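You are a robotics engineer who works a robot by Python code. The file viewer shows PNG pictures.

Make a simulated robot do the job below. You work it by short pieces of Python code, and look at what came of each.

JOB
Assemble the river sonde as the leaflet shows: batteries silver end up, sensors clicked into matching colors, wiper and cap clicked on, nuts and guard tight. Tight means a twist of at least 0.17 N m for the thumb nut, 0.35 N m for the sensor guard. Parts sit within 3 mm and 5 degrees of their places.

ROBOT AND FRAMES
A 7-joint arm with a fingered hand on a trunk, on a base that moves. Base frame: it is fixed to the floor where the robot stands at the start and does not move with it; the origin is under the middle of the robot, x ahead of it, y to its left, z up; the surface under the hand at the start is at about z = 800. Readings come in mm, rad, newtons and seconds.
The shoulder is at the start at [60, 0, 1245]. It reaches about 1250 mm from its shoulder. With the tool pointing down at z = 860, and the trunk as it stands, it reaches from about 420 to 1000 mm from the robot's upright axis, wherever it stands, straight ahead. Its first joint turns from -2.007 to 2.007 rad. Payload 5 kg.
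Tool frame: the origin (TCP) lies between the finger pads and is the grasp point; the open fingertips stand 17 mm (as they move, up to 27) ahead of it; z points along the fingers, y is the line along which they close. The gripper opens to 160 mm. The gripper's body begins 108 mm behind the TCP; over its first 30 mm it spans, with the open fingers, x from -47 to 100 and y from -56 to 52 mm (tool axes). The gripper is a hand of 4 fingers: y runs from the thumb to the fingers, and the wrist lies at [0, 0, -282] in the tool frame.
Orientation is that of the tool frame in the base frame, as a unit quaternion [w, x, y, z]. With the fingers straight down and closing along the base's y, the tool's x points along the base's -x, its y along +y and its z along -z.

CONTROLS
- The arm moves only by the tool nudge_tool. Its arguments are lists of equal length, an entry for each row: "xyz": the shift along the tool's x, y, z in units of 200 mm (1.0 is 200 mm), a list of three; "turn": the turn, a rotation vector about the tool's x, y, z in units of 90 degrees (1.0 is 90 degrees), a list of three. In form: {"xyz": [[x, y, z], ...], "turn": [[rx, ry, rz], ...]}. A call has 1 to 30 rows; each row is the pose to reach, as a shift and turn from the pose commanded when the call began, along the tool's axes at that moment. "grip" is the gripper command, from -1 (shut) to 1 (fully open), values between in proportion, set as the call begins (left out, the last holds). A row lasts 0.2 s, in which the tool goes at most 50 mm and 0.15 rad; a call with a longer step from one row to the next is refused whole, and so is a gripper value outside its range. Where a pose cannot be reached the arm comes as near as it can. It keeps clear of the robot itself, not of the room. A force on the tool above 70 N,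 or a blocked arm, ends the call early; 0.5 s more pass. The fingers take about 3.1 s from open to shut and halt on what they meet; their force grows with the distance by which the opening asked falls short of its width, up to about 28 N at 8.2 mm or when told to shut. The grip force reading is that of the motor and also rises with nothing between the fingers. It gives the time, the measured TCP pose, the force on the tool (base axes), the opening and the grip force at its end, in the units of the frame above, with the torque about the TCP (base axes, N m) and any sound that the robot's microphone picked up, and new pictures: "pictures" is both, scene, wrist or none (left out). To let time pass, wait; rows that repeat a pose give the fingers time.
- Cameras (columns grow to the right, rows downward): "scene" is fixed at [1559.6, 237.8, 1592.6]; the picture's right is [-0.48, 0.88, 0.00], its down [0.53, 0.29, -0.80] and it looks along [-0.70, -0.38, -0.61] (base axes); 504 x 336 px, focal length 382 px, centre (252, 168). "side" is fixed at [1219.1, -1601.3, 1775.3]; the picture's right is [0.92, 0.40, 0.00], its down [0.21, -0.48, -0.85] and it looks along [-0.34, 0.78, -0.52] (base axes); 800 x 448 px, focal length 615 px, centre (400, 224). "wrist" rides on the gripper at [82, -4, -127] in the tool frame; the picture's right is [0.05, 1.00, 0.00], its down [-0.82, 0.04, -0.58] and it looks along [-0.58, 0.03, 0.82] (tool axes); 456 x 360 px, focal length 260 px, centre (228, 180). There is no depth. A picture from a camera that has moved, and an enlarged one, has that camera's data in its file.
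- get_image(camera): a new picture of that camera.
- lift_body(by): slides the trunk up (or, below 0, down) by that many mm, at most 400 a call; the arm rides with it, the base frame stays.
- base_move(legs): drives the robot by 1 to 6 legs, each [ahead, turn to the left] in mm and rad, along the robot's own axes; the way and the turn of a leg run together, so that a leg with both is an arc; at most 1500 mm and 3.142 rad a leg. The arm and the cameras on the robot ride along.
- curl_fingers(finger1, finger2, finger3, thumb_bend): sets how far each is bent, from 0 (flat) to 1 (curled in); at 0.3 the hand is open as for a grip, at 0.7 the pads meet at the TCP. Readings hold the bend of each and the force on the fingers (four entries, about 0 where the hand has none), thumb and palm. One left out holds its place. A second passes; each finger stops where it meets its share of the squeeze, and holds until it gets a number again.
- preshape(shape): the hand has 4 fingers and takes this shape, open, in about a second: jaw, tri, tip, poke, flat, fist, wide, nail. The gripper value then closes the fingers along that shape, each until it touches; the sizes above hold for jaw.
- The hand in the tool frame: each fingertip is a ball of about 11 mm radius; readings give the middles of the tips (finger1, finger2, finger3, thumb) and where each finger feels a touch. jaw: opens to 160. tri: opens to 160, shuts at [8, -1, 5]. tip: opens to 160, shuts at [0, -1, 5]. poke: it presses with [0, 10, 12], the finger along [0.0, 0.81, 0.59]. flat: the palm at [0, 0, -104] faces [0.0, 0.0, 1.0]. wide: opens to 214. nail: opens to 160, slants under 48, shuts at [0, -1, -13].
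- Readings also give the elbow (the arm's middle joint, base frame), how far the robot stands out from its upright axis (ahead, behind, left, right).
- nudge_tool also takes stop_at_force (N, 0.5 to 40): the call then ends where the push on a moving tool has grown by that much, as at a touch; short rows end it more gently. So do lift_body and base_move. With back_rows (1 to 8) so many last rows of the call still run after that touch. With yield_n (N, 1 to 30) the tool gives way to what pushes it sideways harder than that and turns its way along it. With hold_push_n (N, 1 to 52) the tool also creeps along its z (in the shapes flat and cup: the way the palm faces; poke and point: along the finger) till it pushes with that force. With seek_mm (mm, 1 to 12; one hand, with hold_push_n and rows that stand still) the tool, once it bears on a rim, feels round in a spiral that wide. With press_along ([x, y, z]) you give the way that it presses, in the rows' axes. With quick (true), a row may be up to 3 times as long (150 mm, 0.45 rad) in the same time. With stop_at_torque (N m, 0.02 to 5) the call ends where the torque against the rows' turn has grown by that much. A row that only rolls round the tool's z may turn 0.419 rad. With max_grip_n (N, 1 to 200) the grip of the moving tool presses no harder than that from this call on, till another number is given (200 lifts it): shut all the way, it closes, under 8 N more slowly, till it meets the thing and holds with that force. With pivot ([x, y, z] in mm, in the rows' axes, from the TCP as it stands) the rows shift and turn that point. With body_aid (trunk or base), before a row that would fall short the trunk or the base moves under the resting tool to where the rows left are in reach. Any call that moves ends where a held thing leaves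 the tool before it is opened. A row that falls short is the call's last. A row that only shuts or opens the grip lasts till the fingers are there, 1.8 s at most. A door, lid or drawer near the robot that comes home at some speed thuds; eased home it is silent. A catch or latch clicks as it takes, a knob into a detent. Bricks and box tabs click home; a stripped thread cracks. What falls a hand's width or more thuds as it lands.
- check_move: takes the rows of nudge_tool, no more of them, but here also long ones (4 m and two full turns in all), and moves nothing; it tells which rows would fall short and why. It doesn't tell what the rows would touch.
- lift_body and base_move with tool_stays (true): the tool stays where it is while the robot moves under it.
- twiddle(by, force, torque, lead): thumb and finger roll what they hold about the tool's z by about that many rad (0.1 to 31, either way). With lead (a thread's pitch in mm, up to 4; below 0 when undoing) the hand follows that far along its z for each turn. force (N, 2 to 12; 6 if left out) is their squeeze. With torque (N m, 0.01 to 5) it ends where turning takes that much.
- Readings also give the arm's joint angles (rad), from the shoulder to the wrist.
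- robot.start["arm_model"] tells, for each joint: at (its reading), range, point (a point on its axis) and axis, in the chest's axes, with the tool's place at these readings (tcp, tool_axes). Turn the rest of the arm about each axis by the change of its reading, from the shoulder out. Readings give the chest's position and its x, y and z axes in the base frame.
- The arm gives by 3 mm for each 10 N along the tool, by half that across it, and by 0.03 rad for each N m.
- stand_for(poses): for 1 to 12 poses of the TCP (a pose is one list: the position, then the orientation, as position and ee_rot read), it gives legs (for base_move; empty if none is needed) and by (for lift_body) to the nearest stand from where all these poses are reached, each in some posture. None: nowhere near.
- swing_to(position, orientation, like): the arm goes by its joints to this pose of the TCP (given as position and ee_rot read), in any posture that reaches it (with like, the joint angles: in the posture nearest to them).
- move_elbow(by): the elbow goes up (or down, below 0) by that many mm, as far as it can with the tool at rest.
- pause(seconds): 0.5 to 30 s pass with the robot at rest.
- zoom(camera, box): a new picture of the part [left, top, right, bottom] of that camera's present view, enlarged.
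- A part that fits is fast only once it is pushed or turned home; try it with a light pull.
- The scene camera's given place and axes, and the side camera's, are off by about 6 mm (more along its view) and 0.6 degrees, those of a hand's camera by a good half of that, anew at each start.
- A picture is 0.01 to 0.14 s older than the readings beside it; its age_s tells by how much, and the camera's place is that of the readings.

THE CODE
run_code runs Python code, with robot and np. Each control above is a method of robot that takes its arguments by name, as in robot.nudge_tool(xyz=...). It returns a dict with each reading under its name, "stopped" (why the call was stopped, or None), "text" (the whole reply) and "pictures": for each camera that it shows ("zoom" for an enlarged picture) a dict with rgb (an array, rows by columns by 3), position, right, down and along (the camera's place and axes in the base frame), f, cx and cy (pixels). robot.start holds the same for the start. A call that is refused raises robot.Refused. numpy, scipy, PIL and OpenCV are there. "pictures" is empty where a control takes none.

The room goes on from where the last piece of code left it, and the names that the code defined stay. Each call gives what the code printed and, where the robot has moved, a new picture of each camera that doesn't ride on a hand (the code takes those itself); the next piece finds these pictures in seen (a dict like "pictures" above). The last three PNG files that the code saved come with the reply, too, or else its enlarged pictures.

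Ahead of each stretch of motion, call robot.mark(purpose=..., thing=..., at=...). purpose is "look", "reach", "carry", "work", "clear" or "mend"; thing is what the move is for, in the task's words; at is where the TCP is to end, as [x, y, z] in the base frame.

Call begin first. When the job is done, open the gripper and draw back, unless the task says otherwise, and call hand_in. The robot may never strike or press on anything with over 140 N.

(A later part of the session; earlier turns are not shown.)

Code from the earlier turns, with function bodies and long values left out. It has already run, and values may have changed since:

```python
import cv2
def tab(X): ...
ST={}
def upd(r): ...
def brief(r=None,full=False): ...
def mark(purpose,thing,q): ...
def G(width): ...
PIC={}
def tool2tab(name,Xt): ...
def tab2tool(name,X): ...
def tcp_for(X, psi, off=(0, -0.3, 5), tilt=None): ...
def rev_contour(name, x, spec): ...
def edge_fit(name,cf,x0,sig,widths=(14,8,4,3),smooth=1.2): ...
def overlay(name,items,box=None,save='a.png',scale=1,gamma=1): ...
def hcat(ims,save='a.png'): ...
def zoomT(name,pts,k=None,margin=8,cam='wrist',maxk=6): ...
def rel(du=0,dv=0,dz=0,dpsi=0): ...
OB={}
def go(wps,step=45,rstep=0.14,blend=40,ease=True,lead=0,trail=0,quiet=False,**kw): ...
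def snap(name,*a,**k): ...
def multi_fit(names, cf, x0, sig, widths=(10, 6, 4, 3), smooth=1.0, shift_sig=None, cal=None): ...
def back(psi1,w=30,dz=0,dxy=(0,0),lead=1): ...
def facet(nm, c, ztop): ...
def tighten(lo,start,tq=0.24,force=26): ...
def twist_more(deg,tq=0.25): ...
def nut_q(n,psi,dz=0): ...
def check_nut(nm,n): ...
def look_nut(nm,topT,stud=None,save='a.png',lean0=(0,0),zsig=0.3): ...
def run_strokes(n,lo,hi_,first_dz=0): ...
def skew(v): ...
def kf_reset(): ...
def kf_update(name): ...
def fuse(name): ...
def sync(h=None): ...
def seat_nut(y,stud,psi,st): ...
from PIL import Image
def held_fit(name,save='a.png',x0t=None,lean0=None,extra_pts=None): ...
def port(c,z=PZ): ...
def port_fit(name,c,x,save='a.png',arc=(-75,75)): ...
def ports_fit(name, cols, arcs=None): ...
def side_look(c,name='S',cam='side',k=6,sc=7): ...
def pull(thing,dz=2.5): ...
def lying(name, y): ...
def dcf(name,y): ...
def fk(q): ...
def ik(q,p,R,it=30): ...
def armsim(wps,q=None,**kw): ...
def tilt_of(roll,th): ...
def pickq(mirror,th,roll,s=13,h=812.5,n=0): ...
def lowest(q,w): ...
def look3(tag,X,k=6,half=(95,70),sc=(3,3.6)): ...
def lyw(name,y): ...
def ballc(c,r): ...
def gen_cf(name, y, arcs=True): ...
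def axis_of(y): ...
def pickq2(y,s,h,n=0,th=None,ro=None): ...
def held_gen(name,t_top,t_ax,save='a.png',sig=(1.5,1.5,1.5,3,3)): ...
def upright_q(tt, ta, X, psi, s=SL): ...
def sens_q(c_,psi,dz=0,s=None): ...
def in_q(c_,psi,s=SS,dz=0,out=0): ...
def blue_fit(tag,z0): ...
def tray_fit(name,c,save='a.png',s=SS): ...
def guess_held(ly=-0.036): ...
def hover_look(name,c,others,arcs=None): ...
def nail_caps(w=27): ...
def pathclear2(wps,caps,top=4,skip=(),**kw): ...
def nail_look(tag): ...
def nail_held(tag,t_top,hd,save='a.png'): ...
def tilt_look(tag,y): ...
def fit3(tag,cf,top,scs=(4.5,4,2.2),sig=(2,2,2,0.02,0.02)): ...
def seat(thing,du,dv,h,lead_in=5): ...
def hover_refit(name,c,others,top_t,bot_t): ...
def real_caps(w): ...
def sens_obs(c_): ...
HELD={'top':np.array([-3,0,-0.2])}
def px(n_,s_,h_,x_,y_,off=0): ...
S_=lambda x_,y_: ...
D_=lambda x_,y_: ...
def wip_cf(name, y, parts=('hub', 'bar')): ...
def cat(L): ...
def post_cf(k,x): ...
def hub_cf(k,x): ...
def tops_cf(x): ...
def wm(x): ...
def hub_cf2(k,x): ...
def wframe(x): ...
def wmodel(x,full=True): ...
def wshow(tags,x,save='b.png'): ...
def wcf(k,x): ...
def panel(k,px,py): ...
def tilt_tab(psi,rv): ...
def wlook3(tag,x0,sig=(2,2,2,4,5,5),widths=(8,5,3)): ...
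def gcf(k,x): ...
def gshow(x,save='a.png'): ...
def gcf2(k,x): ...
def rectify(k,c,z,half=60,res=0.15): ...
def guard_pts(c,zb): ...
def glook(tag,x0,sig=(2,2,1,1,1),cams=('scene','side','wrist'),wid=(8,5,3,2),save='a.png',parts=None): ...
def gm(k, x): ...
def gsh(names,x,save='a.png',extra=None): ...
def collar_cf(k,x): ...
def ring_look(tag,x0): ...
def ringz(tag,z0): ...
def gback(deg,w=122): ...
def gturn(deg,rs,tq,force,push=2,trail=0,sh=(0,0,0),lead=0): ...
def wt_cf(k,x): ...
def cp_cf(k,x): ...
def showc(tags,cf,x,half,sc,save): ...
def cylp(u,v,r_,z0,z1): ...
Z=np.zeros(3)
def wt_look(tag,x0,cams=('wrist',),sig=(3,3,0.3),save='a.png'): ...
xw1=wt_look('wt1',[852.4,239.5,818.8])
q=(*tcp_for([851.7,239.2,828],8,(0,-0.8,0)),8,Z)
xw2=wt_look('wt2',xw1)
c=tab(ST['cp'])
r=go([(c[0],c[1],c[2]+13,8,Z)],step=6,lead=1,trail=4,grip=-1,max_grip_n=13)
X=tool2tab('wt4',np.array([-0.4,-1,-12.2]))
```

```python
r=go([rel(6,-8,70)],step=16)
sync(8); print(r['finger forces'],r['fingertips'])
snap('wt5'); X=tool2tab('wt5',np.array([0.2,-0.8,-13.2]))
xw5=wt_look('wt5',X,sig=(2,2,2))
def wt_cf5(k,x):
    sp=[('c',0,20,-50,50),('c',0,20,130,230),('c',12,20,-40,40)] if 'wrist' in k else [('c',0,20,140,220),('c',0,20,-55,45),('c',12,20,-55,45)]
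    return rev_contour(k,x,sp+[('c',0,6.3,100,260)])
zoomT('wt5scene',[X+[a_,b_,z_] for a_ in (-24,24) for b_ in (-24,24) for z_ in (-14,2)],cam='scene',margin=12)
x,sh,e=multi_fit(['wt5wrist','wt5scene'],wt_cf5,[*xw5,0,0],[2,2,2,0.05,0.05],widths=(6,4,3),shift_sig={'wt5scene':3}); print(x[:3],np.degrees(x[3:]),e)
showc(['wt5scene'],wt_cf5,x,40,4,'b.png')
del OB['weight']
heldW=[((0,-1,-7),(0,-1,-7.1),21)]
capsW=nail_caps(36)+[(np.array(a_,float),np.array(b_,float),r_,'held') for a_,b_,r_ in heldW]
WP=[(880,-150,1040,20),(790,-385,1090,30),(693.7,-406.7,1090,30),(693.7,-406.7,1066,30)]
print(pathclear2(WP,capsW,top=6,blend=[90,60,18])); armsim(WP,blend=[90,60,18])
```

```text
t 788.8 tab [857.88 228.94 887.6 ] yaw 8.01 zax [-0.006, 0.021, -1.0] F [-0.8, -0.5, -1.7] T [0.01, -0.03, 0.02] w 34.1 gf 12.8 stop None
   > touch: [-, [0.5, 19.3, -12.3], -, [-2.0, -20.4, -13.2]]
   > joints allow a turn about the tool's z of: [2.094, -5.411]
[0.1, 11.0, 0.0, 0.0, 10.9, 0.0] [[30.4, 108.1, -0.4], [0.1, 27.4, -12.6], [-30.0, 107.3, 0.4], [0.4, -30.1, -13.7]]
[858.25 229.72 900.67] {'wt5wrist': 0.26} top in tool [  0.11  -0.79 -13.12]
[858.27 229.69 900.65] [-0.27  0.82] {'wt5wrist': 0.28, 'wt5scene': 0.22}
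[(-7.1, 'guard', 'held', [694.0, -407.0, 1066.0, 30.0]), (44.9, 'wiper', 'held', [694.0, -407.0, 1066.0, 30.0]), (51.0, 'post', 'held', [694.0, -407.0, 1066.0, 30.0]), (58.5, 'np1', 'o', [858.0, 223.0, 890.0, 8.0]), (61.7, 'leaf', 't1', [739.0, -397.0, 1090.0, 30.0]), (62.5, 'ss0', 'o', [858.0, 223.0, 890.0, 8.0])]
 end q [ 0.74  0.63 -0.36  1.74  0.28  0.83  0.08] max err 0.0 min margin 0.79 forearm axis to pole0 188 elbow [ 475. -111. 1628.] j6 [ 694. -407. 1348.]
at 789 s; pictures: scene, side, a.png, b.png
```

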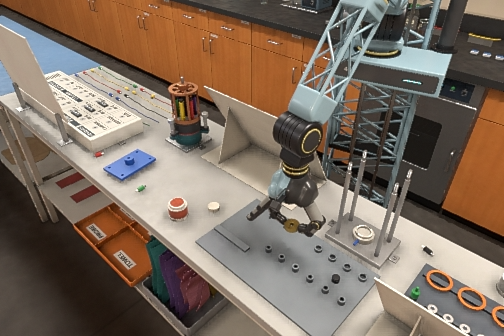

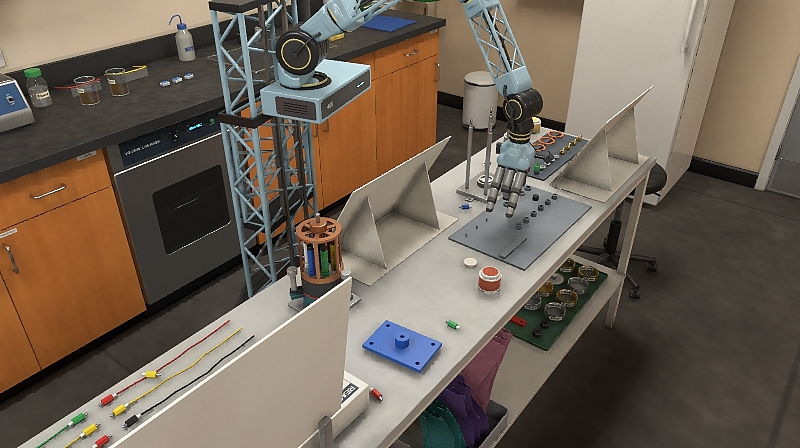

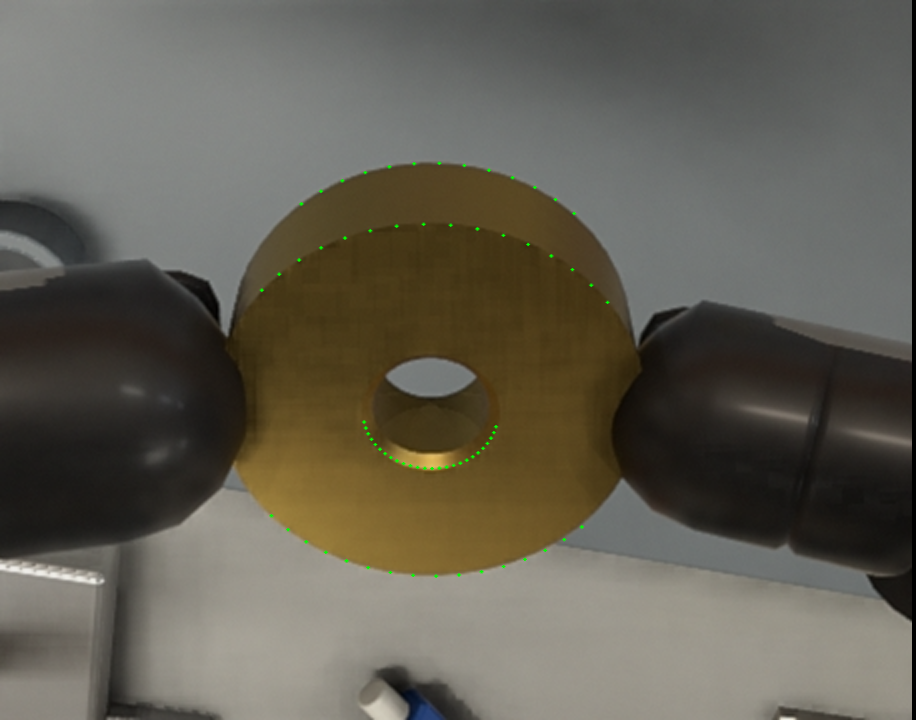

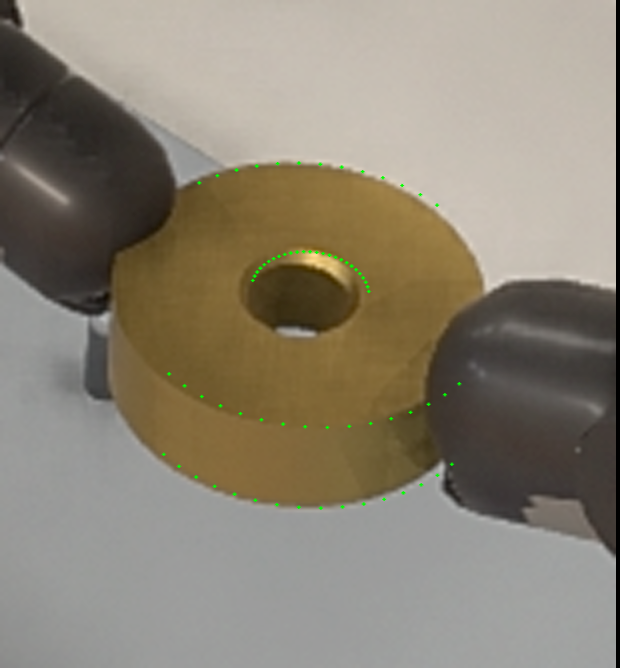

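```python
pq=tcp_for([693.7,-406.7,1066],10,(0.1,-0.8,0))
WP=[(880,-150,1040,10,Z),(790,-385,1092,10),(pq[0],pq[1],1092,10),(pq[0],pq[1],1066,10)]
print(pathclear2(WP,capsW,top=4,blend=[90,60,18]))
mark('carry','brass weight',(pq[0],pq[1],1035))
r=go(WP,step=[34,32,24,9],blend=[90,60,18])
print(r['finger forces'],r['fingertips'])
snap('wt6'); X=tool2tab('wt6',np.array([0.1,-0.8,-13.1]))
xw6=wt_look('wt6',X,sig=(2,2,0.5))
def top_look(tag,z=1045,save='b.png'):
    pts=[[693.7+a_,-406.7+b_,z_] for a_ in (-52,52) for b_ in (-52,52) for z_ in (1012,1085)]
    for cam in ('scene','side','wrist'): zoomT(tag+cam,pts,cam=cam,margin=2)
top_look('t6')
def gtop_cf(k,x):
    t=[x[0],x[1],x[2]+41.3,0,0]
    if 'wrist' in k: return rev_contour(k,t,[('c',41.3,52.2,-50,50),('c',41.3,39.6,-55,55)])
    return rev_contour(k,t,[('c',41.3,52.2,-75,75),('s',2,18,3.9),('c',0.8,3.7,120,240)])
gw,e=edge_fit('t6wrist',lambda x:gtop_cf('t6wrist',x),[693.7,-406.7,1018.2],[2,2,0.3],widths=(8,5,3)); print('guard by wrist',gw,e)
gs,sh,e=multi_fit(['t6scene','t6side'],gtop_cf,[693.7,-406.7,1018.2],[2,2,1],widths=(6,4,2)); print('guard by fixed',gs,e)
def wt_cf6(k,x): return rev_contour(k,[*x,0,0],[('c',0,20,150,230),('c',0,20,-60,10),('c',12,20,-60,10),('c',0,6.3,100,260)])
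ws,sh,e=multi_fit(['t6scene'],wt_cf6,xw6,[2,2,0.5],widths=(6,4,2)); print('weight by scene',ws,e)
hcat([overlay('t6scene',[gtop_cf('t6scene',gs)[0],wt_cf6('t6scene',ws)[0]],[110,40,400,300],save=None,scale=2.4),overlay('t6side',[gtop_cf('t6side',gs)[0],wt_cf6('t6side',ws)[0]],[220,20,580,420],save=None,scale=1.56),overlay('t6wrist',[gtop_cf('t6wrist',gw)[0]],[60,0,400,360],save=None,scale=1.73)],'b.png')
```

```text
[(-6.9, 'guard', 'held', [694.0, -408.0, 1066.0, 10.0]), (45.0, 'wiper', 'held', [694.0, -408.0, 1066.0, 10.0]), (51.0, 'post', 'held', [694.0, -408.0, 1066.0, 10.0]), (53.3, 'leaf', 't1', [694.0, -408.0, 1066.0, 10.0])]
t 794.9 tab [ 694.5  -408.16 1066.  ] yaw 10.19 zax [-0.008, -0.002, -1.0] F [0.6, 0.1, -0.9] T [-0.01, 0.01, 0.0] w 34.1 gf 13.1 stop None
   > touch: [-, [0.6, 19.7, -12.1], -, [-2.3, -20.0, -12.9]]
   > joints allow a turn about the tool's z of: [3.142, -4.363]
[0.1, 10.9, 0.0, 0.0, 10.8, 0.0] [[30.4, 108.1, -0.4], [0.1, 27.4, -12.6], [-30.0, 107.3, 0.4], [0.4, -30.1, -13.7]]
[ 695.79 -406.82 1079.84] {'wt6wrist': 0.28} top in tool [  0.54  -0.78 -13.54]
guard by wrist [ 693.48 -405.43 1018.2 ] 0.2792153007397373
guard by fixed [ 693.83 -406.66 1017.99] {'t6scene': 0.79, 't6side': 0.5}
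weight by scene [ 697.69 -407.27 1079.73] {'t6scene': 0.64}
at 795 s; pictures: scene, side, a.png, b.png
```

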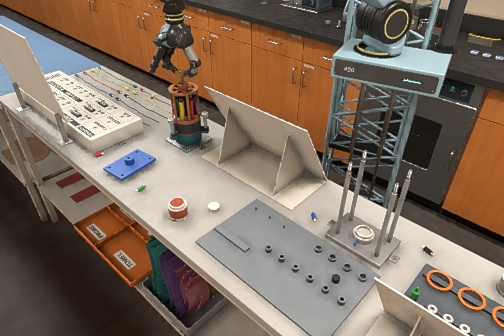

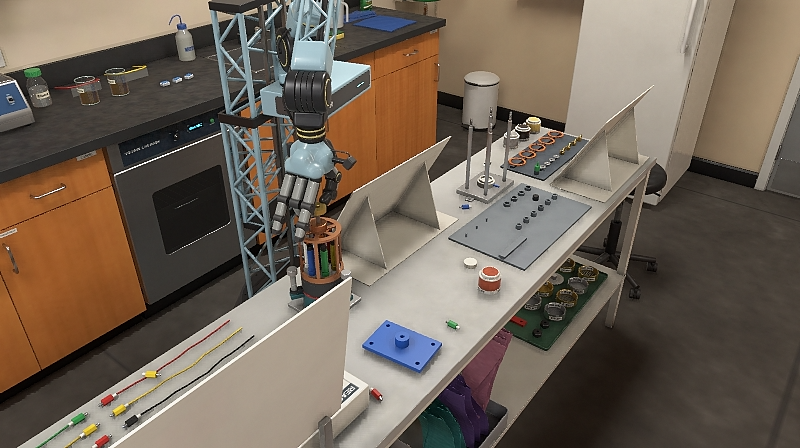

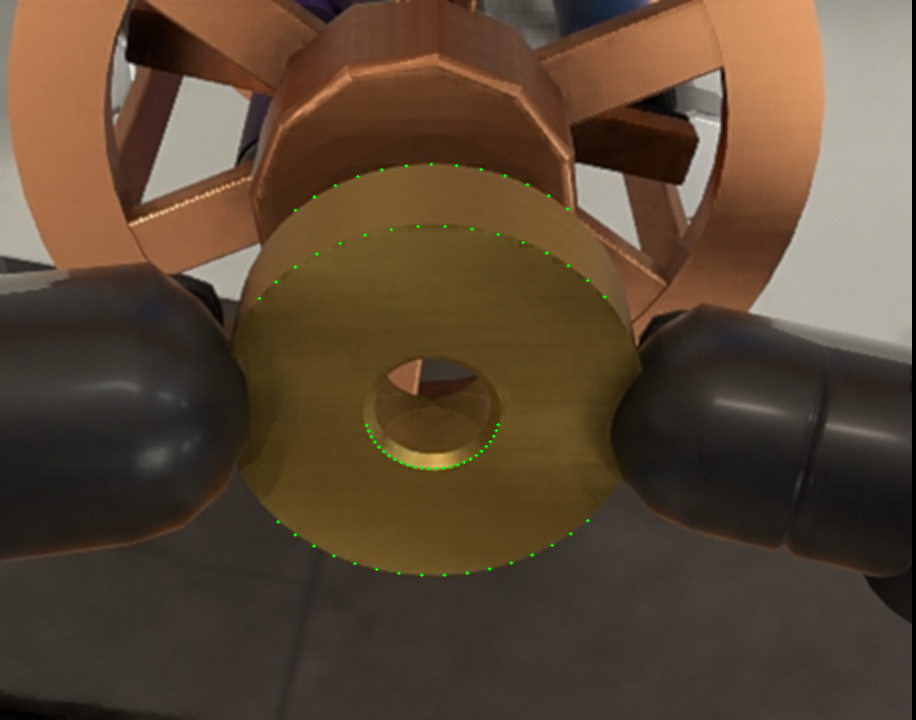

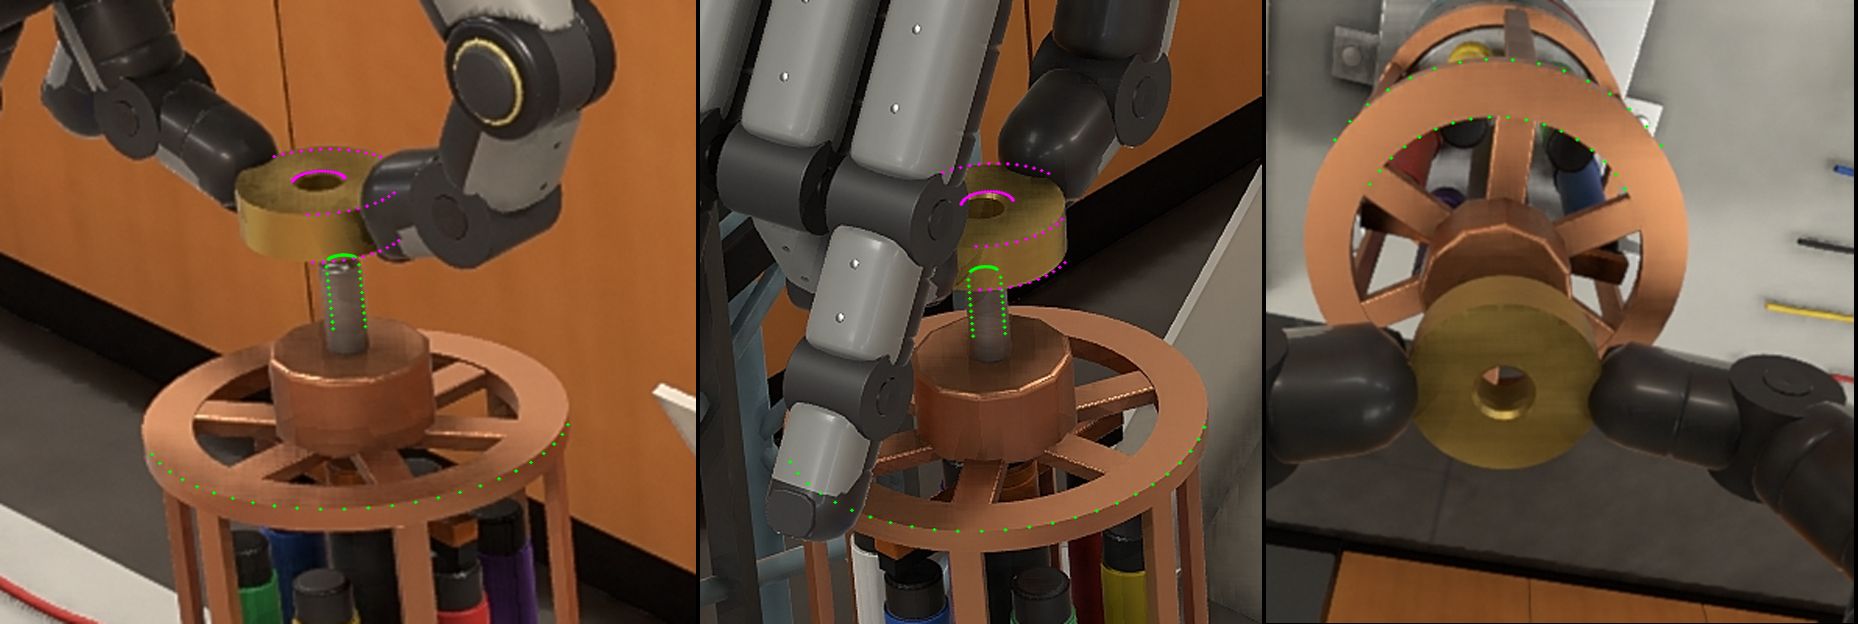

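```python
def wt_cf6(k,x):
    if 'scene' in k: return rev_contour(k,[*x,0,0],[('c',0,20,150,215),('c',0,20,-10,85),('c',12,20,-10,85),('s',2,10,20,(1,)),('c',0,6.3,95,265)])
    return rev_contour(k,[*x,0,0],[('c',0,20,190,260),('c',0,20,-85,5),('c',12,20,-85,10),('s',2,10,20,(-1,)),('c',0,6.3,180,265)])
def pin_cf(k,x): return rev_contour(k,[x[0],x[1],1059.5,0,0],[('s',7,19,x[2])])
ws,sh,e=multi_fit(['t6scene','t6side'],wt_cf6,[695.8,-407.5,1079.5],[2,2,1],widths=(6,4,2)); print('weight',ws,e)
pn,sh,e=multi_fit(['t6scene','t6side'],pin_cf,[693.8,-406.7,4],[2,2,0.5],widths=(4,3,2)); print('pin',pn,e)
print('offset fixed',ws[:2]-pn[:2],'offset wrist',xw6[:2]-gw[:2])
hcat([overlay('t6scene',[pin_cf('t6scene',pn)[0],wt_cf6('t6scene',ws)[0]],[180,80,320,220],save=None,scale=5),overlay('t6side',[pin_cf('t6side',pn)[0],wt_cf6('t6side',ws)[0]],[310,90,500,300],save=None,scale=3.4)],'b.png')
```

```text
weight [ 696.7  -408.44 1079.22] {'t6scene': 0.37, 't6side': 0.45}
pin [ 694.45 -407.12    4.91] {'t6scene': 0.19, 't6side': 0.34}
offset fixed [ 2.26 -1.32] offset wrist [ 2.3  -1.39]
at 795 s; pictures: b.png
```

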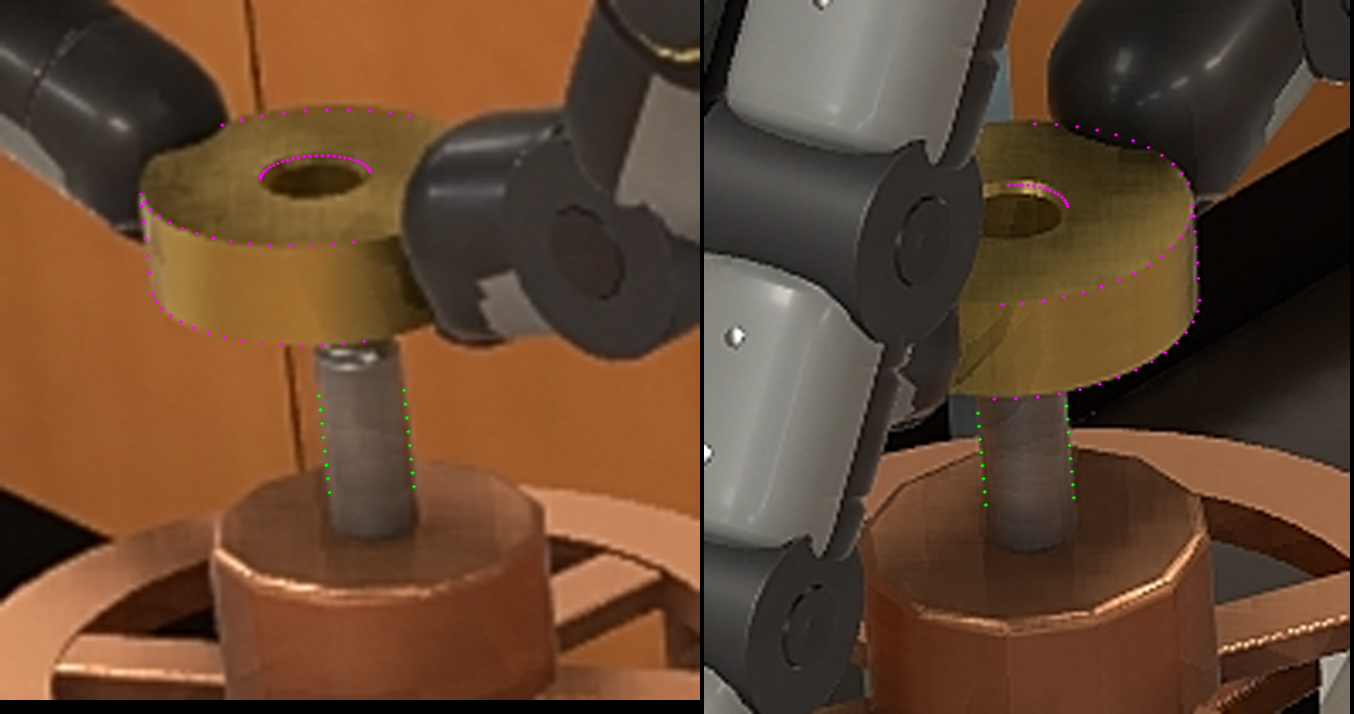

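```python
z0=tab(ST['cp'])[2]
r=go([rel(-2.28,1.35,-3),rel(-2.28,1.35,-12),rel(-2.28,1.35,-34)],step=[3,3,4.5],blend=0.5,ease=False,stop_at_force=3)
print(z0-tab(ST['cp'])[2],r['finger forces'],r['fingertips'])
top_look('t7')
ws,sh,e=multi_fit(['t7scene','t7side'],wt_cf6,[694.4,-407.1,1079.2-(z0-tab(ST['cp'])[2])],[2,2,2],widths=(8,6,4,2)); print('weight',ws,e)
hcat([overlay('t7scene',[wt_cf6('t7scene',ws)[0]],[170,90,330,240],save=None,scale=4.6),overlay('t7side',[wt_cf6('t7side',ws)[0]],[300,110,510,330],save=None,scale=3.2)],'b.png')
snap('wt7'); Image.fromarray(cv2.resize(PIC['wt7']['rgb'],None,fx=2,fy=2,interpolation=cv2.INTER_CUBIC)).save('a.png')
```

```text
t 797.6 tab [ 693.94 -406.44 1034.4 ] yaw 10.19 zax [-0.008, -0.002, -1.0] F [-0.7, -0.1, -0.1] T [-0.02, 0.01, 0.02] w 33.8 gf 13.2 stop stopped in row 10: the force on the tool changed by as much as was asked; the commanded pose now lies on the row's line, as far along as the tool got
   > touch: [-, [1.7, 19.3, -12.4], -, [-2.0, -19.9, -12.7]]
   > joints allow a turn about the tool's z of: [3.142, -4.538]
   > stopped in row 10: the force on the tool changed by as much as was asked; the commanded pose now lies on the row's line, as far along as the tool got
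31.972371528512213 [0.0, 11.6, 0.1, 0.1, 11.7, 0.1] [[30.4, 108.1, -0.4], [0.1, 27.4, -12.6], [-30.0, 107.3, 0.4], [0.4, -30.1, -13.7]]
weight [ 694.2  -407.13 1048.17] {'t7scene': 0.32, 't7side': 0.47}
at 798 s; pictures: scene, side, b.png, a.png
```

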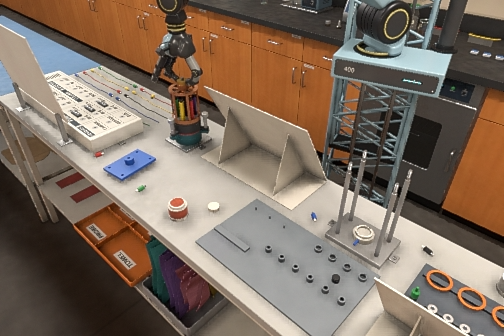

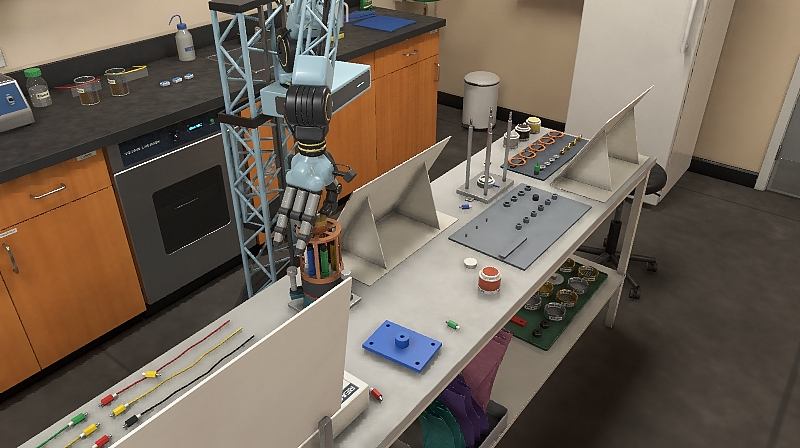

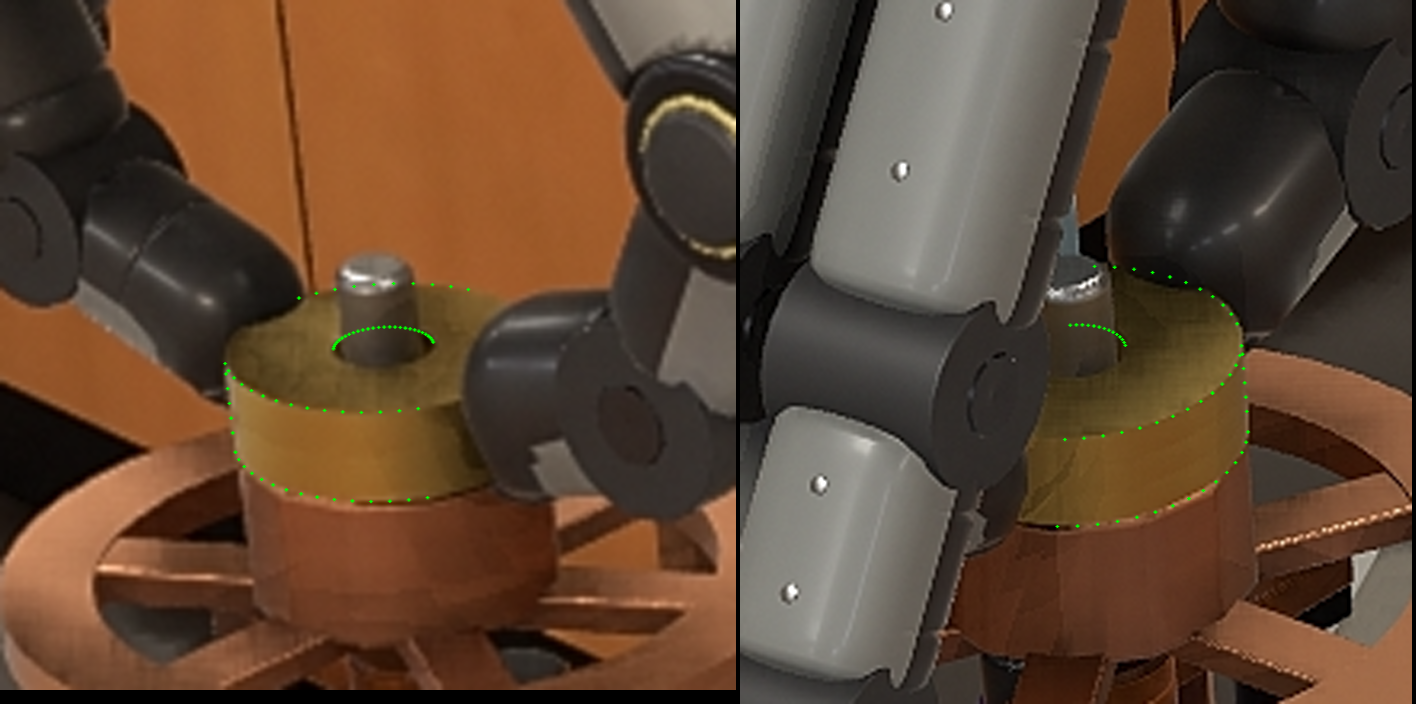

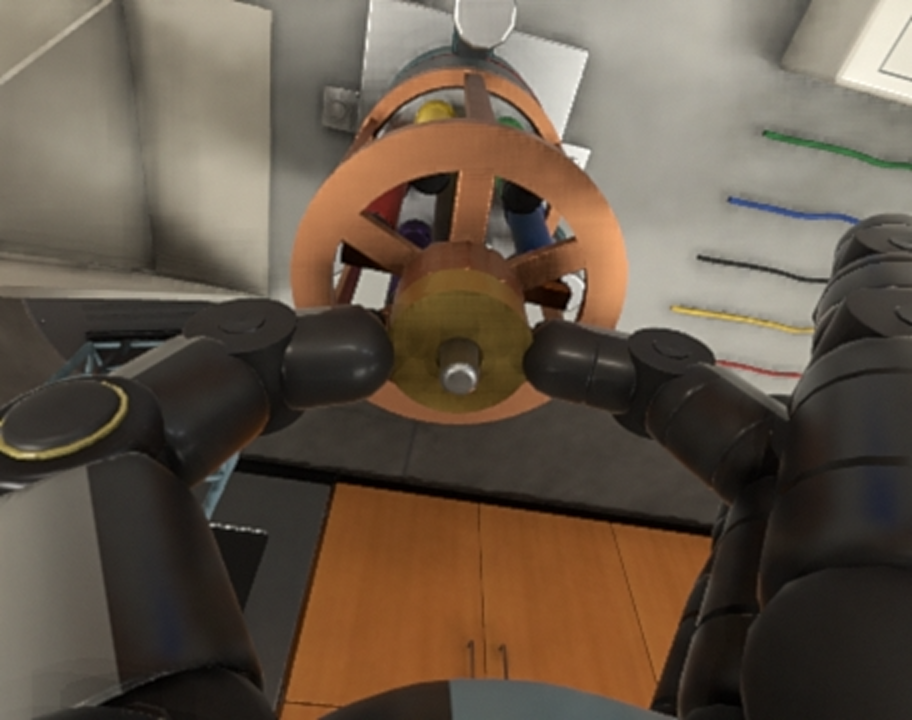

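```python
OB['weight']=cylp(694.2,-407.1,20,1034,1048.2)
c=tab(ST['cp'])
pq=tcp_for([862.3,377.6,834],-2,(0,-0.8,0))
WC1=[(c[0],c[1],1072,10,Z)]
WC2=[(715,-404,1088,10),(800,-385,1085,8),(885,-150,1030,3),(864,330,900,-2),(pq[0],pq[1],865,-2),(pq[0],pq[1],834,-2)]
print(pathclear2(WC1+WC2,nail_caps(47),top=6,blend=[8,10,60,90,40,15])); armsim(WC1+WC2,blend=[8,10,60,90,40,15])
mark('clear','brass weight',WC1[0])
r=go(WC1,step=16,lead=1,grip=G(47))
mark('reach','cap',(pq[0],pq[1],806))
r=go(WC2,step=[26,40,46,46,28,12],blend=[10,60,90,40,15],grip=G(30),max_grip_n=6)
print(r['fingertips'])
def cap_cf(k,x):
    t=[x[0],x[1],x[2],*(x[3:5] if len(x)>3 else (0,0))]
    return rev_contour(k,t,[('c',15.9,10,-45,45),('c',0,7.9,-50,50),('c',0,7.9,130,230)]+([('s',4,13,10),('c',1.8,10,95,125),('c',1.8,10,235,265)] if not HELD else []))
def cap_look(tag,x0,sig=(3,3,0.3),save='a.png'):
    c=np.array(x0[:3]); zoomT(tag,[c+[a_,b_,z_] for a_ in (-18,18) for b_ in (-18,18) for z_ in (-17,2)],margin=12)
    x,e=edge_fit(tag,lambda x:cap_cf(tag,x),x0,sig,widths=(12,8,5,3)); print(x,e,'top in tool',tab2tool(tag,x[:3]))
    overlay(tag,[cap_cf(tag,x)[0]],scale=2,gamma=0.65,save=save); return x
HELD=False
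xc1=cap_look('cp1',[862.5,377.8,823.0])
look3('wt8',[694,-407,1045],half=(120,80))
```

```text
[(-1.9, 'ss2', 'o', [862.0, 377.0, 834.0, -2.0]), (0.1, 'bs0', 'o', [862.0, 377.0, 834.0, -2.0]), (2.9, 'weight', 'f0', [693.0, -406.0, 1041.0, 10.0]), (9.5, 'tray', 'o', [862.0, 377.0, 834.0, -2.0]), (10.6, 'guard', 'f0', [693.0, -406.0, 1041.0, 10.0]), (15.7, 'ss1', 'o', [862.0, 377.0, 834.0, -2.0])]
 end q [-0.44  1.06 -0.37  1.52  0.54  0.66  1.68] max err 0.0 min margin 0.81 forearm axis to pole1 139 elbow [ 552.  333. 1457.] j6 [ 862.  377. 1116.]
t 799.8 tab [ 691.99 -407.28 1072.1 ] yaw 10.30 zax [0.003, 0.003, -1.0] F [0.8, 0.0, -0.1] T [-0.03, -0.02, 0.01] w 48.2 gf 0.0 stop None
   > joints allow a turn about the tool's z of: [3.142, -4.363]
t 805.2 tab [861.51 376.5  835.7 ] yaw -1.80 zax [0.006, 0.001, -1.0] F [0.3, -0.2, 0.3] T [0.02, -0.02, 0.0] w 31.0 gf 0.1 stop None
   > joints allow a turn about the tool's z of: [1.571, -5.76]
[[30.5, 125.7, -15.2], [-0.1, 26.4, -12.8], [-29.8, 125.3, -14.9], [-0.4, -28.3, -13.9]]
[862.16 376.77 823.02] 0.8453550166459006 top in tool [ 0.01 -0.5  11.29]
at 805 s; pictures: scene, side, a.png, b.png
```

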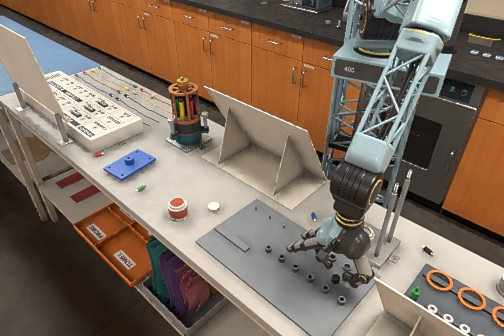

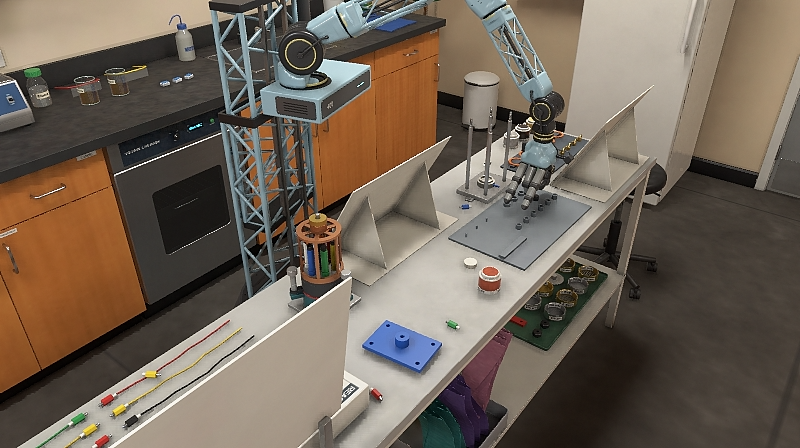

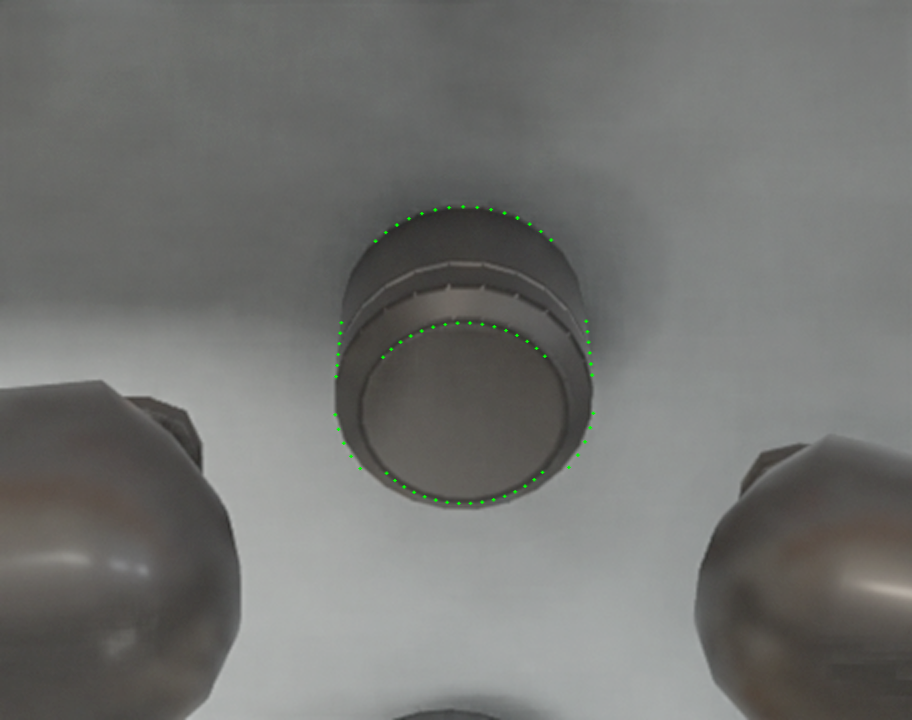

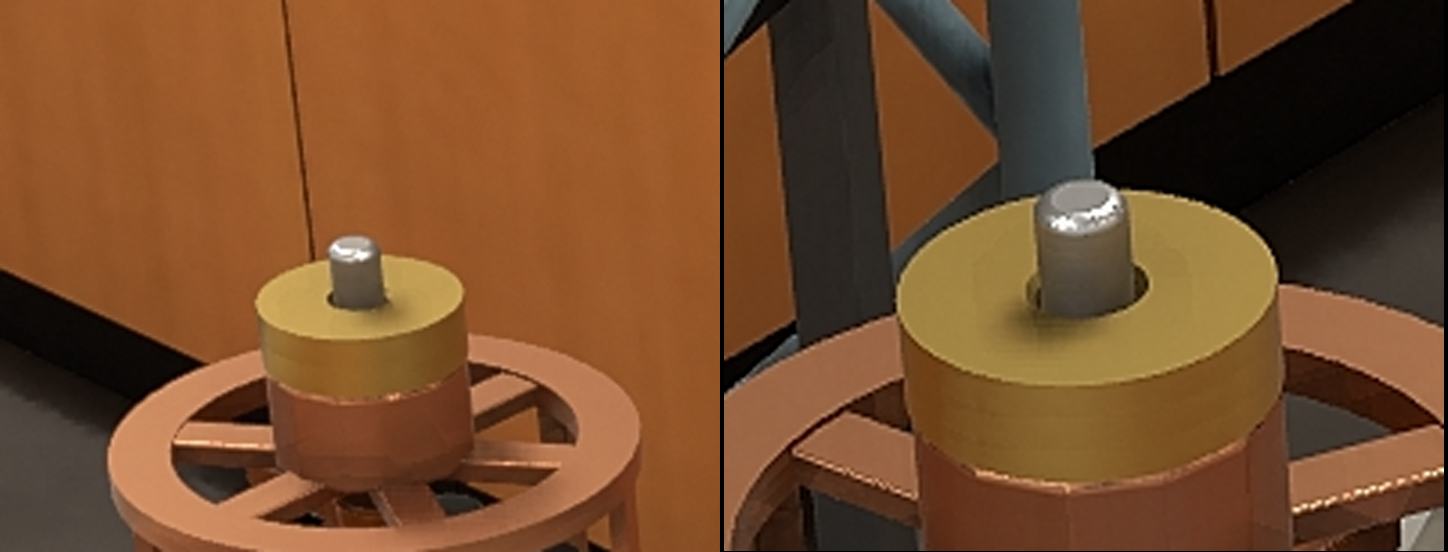

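```python
r=go([rel(0,0,-22),rel(0,0,-32)],step=[5,2.5],blend=1,ease=False,stop_at_force=3)
print(r['finger forces'],r['fingertips'])
r=upd(robot.nudge_tool(xyz=[[0,0,0]],turn=[[0,0,0]],grip=-1,max_grip_n=6,hold_push_n=3)); brief(r)
print(r['finger forces'],r['fingertips'])
HELD=True
ok=r['finger forces'][1]>1.5 and 14<r['gripper_width']<21
if ok:
    mark('carry','cap',(694.2,-407.1,1049))
    r=go([rel(dz=30)],step=8,trail=2,grip=-1,max_grip_n=9)
    print(r['finger forces'],r['fingertips'])
snap('cp2'); X=tool2tab('cp2',np.array([0,-0.8,-16.2]))
xc2=cap_look('cp2',X,sig=(2,2,1.5))
look3('cp2b',X-[0,0,8],half=(110,70))
```

```text
t 807.5 tab [863.42 375.57 805.8 ] yaw -1.80 zax [0.006, 0.001, -1.0] F [0.2, 0.6, 0.9] T [0.05, 0.0, 0.02] w 31.0 gf 0.0 stop stopped in row 9: the force on the tool changed by as much as was asked; the commanded pose now lies on the row's line, as far along as the tool got
   > touch: [-, [-5.5, 19.2, -2.0], -, [0.5, -28.7, -0.2]]
   > joints allow a turn about the tool's z of: [1.571, -5.76]
   > stopped in row 9: the force on the tool changed by as much as was asked; the commanded pose now lies on the row's line, as far along as the tool got
[0.0, 0.3, 0.1, 0.0, 0.5, 0.1] [[30.5, 125.7, -15.2], [-0.1, 26.4, -12.8], [-29.8, 125.3, -14.9], [-0.4, -28.3, -13.9]]
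t 808.6 tab [862.93 375.44 805.5 ] yaw -1.80 zax [0.006, 0.003, -1.0] F [0.0, -0.1, 2.2] T [0.0, 0.01, -0.03] w 18.2 gf 5.5 stop None
   > touch: [-, [-0.1, 14.2, -5.9], -, [-0.9, -14.3, -9.1]]
   > joints allow a turn about the tool's z of: [1.571, -5.76]
[0.0, 2.6, 0.1, 0.0, 1.8, 0.1] [[30.0, 123.9, -13.5], [-0.4, 18.3, -12.1], [-29.9, 124.2, -14.0], [-0.5, -21.5, -14.0]]
t 810.1 tab [862.66 376.09 835.4 ] yaw -1.80 zax [0.006, 0.001, -1.0] F [0.2, -1.4, -0.9] T [0.04, 0.0, -0.01] w 15.5 gf 8.3 stop None
   > mean force: [-0.15, -0.14, 0.09]
   > touch: [-, [-0.3, 9.3, -12.3], -, [0.5, -10.6, -13.7]]
   > joints allow a turn about the tool's z of: [1.571, -5.76]
[0.0, 7.2, 0.0, 0.0, 7.1, 0.0] [[30.1, 97.6, 2.9], [-0.1, 16.7, -11.4], [-30.1, 94.9, 3.9], [-0.2, -21.3, -14.4]]
[862.81 377.42 852.25] 0.42301624173825336 top in tool [ -0.22  -1.06 -17.04]
at 810 s; pictures: scene, side, a.png, b.png
```

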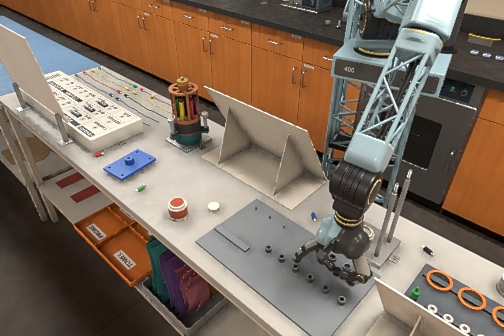

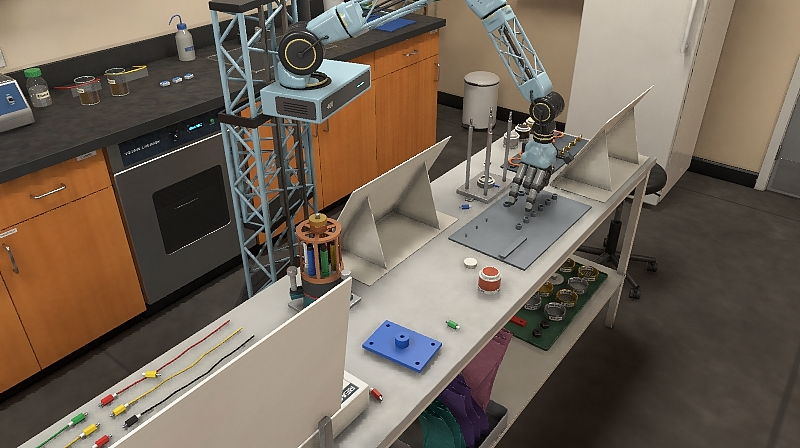

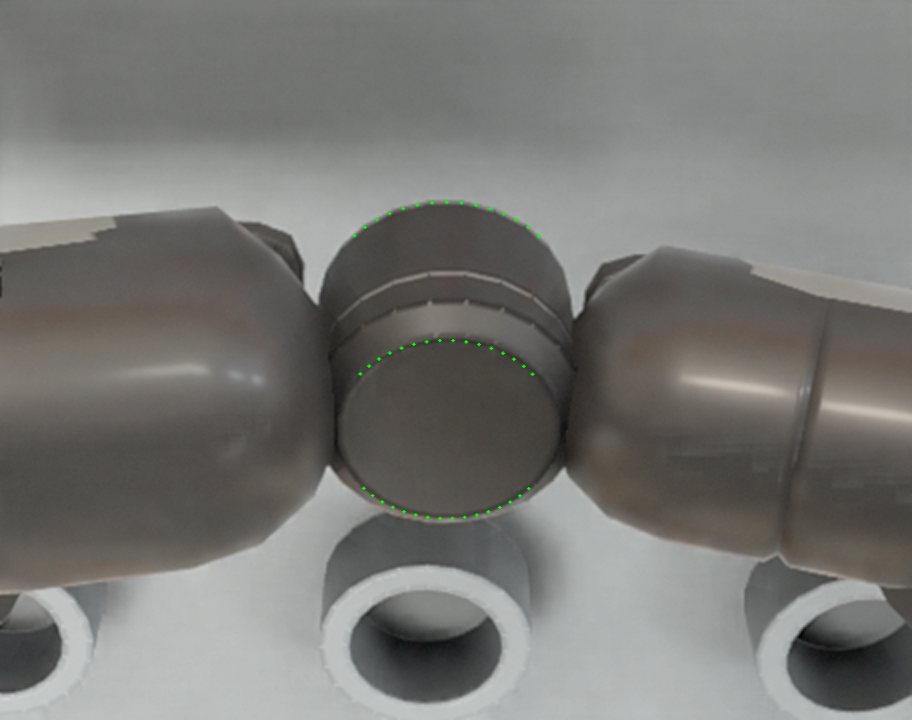

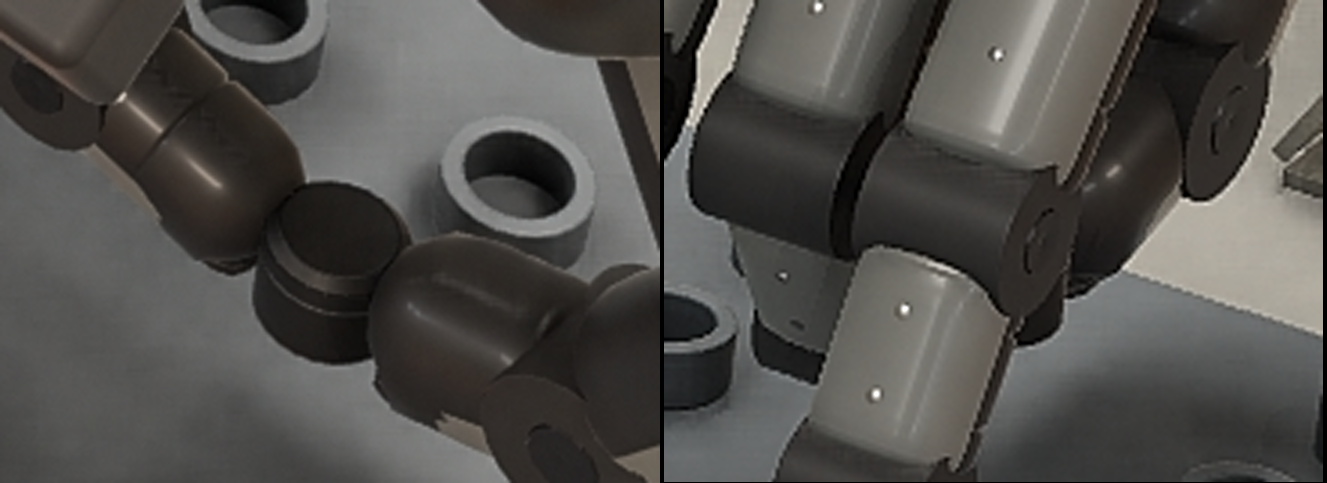

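```python
del OB['cap']
r=go([rel(2,-10,65)],step=18)
sync(-2); print(r['finger forces'])
snap('cp3'); X=tool2tab('cp3',np.array([-0.2,-1.06,-17.0]))
xc3=cap_look('cp3',X,sig=(2,2,1.5))
t3=tab2tool('cp3',xc3)
capsC=nail_caps(16)+[(np.array([0,-1,-9.]),np.array([0,-1,-10.]),10,'held')]
pq=tcp_for([693.9,-406.9,1066],90,(-0.2,-1.06,0))
WP=[(885,-130,1040,55,Z),(790,-385,1092,90),(pq[0],pq[1],1092,90),(pq[0],pq[1],1066,90)]
print(pathclear2(WP,capsC,top=5,blend=[90,60,18])); armsim(WP,blend=[90,60,18])
if np.linalg.norm(t3-[-0.2,-1.06,-17.0])<1.2 and min(r['finger forces'][1],r['finger forces'][4])>5:
    r=go(WP,step=[34,32,24,9],blend=[90,60,18])
    print(r['finger forces'],r['fingertips'])
    snap('cp4'); X=tool2tab('cp4',t3)
    xc4=cap_look('cp4',X,sig=(2,2,1.0))
    look3('cp4b',[694.2,-407.1,1062],half=(110,70))
```

```text
t 811.5 tab [864.17 365.41 900.5 ] yaw -1.80 zax [0.006, 0.001, -1.0] F [-0.1, 0.3, -0.4] T [0.01, 0.01, -0.02] w 15.5 gf 9.4 stop None
   > touch: [-, [-0.2, 9.1, -12.6], -, [0.3, -11.9, -13.5]]
   > joints allow a turn about the tool's z of: [1.745, -5.76]
[0.1, 7.2, 0.1, 0.1, 7.2, 0.0]
[864.53 366.94 917.99] 0.4949594409864992 top in tool [  0.09  -0.9  -17.67]
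[(6.0, 'guard', 'held', [695.0, -407.0, 1066.0, 90.0]), (18.3, 'weight', 'f0', [695.0, -407.0, 1066.0, 90.0]), (58.1, 'wiper', 'held', [695.0, -407.0, 1066.0, 90.0]), (62.4, 'ss2', 'o', [865.0, 360.0, 902.0, -1.0]), (64.0, 'post', 'held', [695.0, -407.0, 1066.0, 90.0])]
 end q [ 0.95  0.6  -0.07  1.73  0.06  0.81 -0.79] max err 0.0 min margin 0.82 forearm axis to pole0 189 elbow [ 437. -151. 1635.] j6 [ 695. -407. 1348.]
t 818.7 tab [ 694.38 -404.98 1067.7 ] yaw 89.89 zax [-0.001, -0.002, -1.0] F [0.3, 0.2, -0.5] T [0.01, -0.03, -0.02] w 15.4 gf 9.0 stop None
   > touch: [-, [-0.3, 8.7, -11.7], -, [0.1, -10.4, -14.0]]
   > joints allow a turn about the tool's z of: [4.538, -2.967]
[0.1, 7.1, 0.0, 0.1, 7.2, 0.1] [[29.5, 98.1, 4.6], [-0.1, 16.7, -11.4], [-30.1, 94.9, 3.9], [-0.2, -21.3, -14.4]]
[ 693.08 -405.45 1085.16] 0.37971594336133563 top in tool [ -0.    -0.96 -17.58]
at 819 s; pictures: scene, side, a.png, b.png
```

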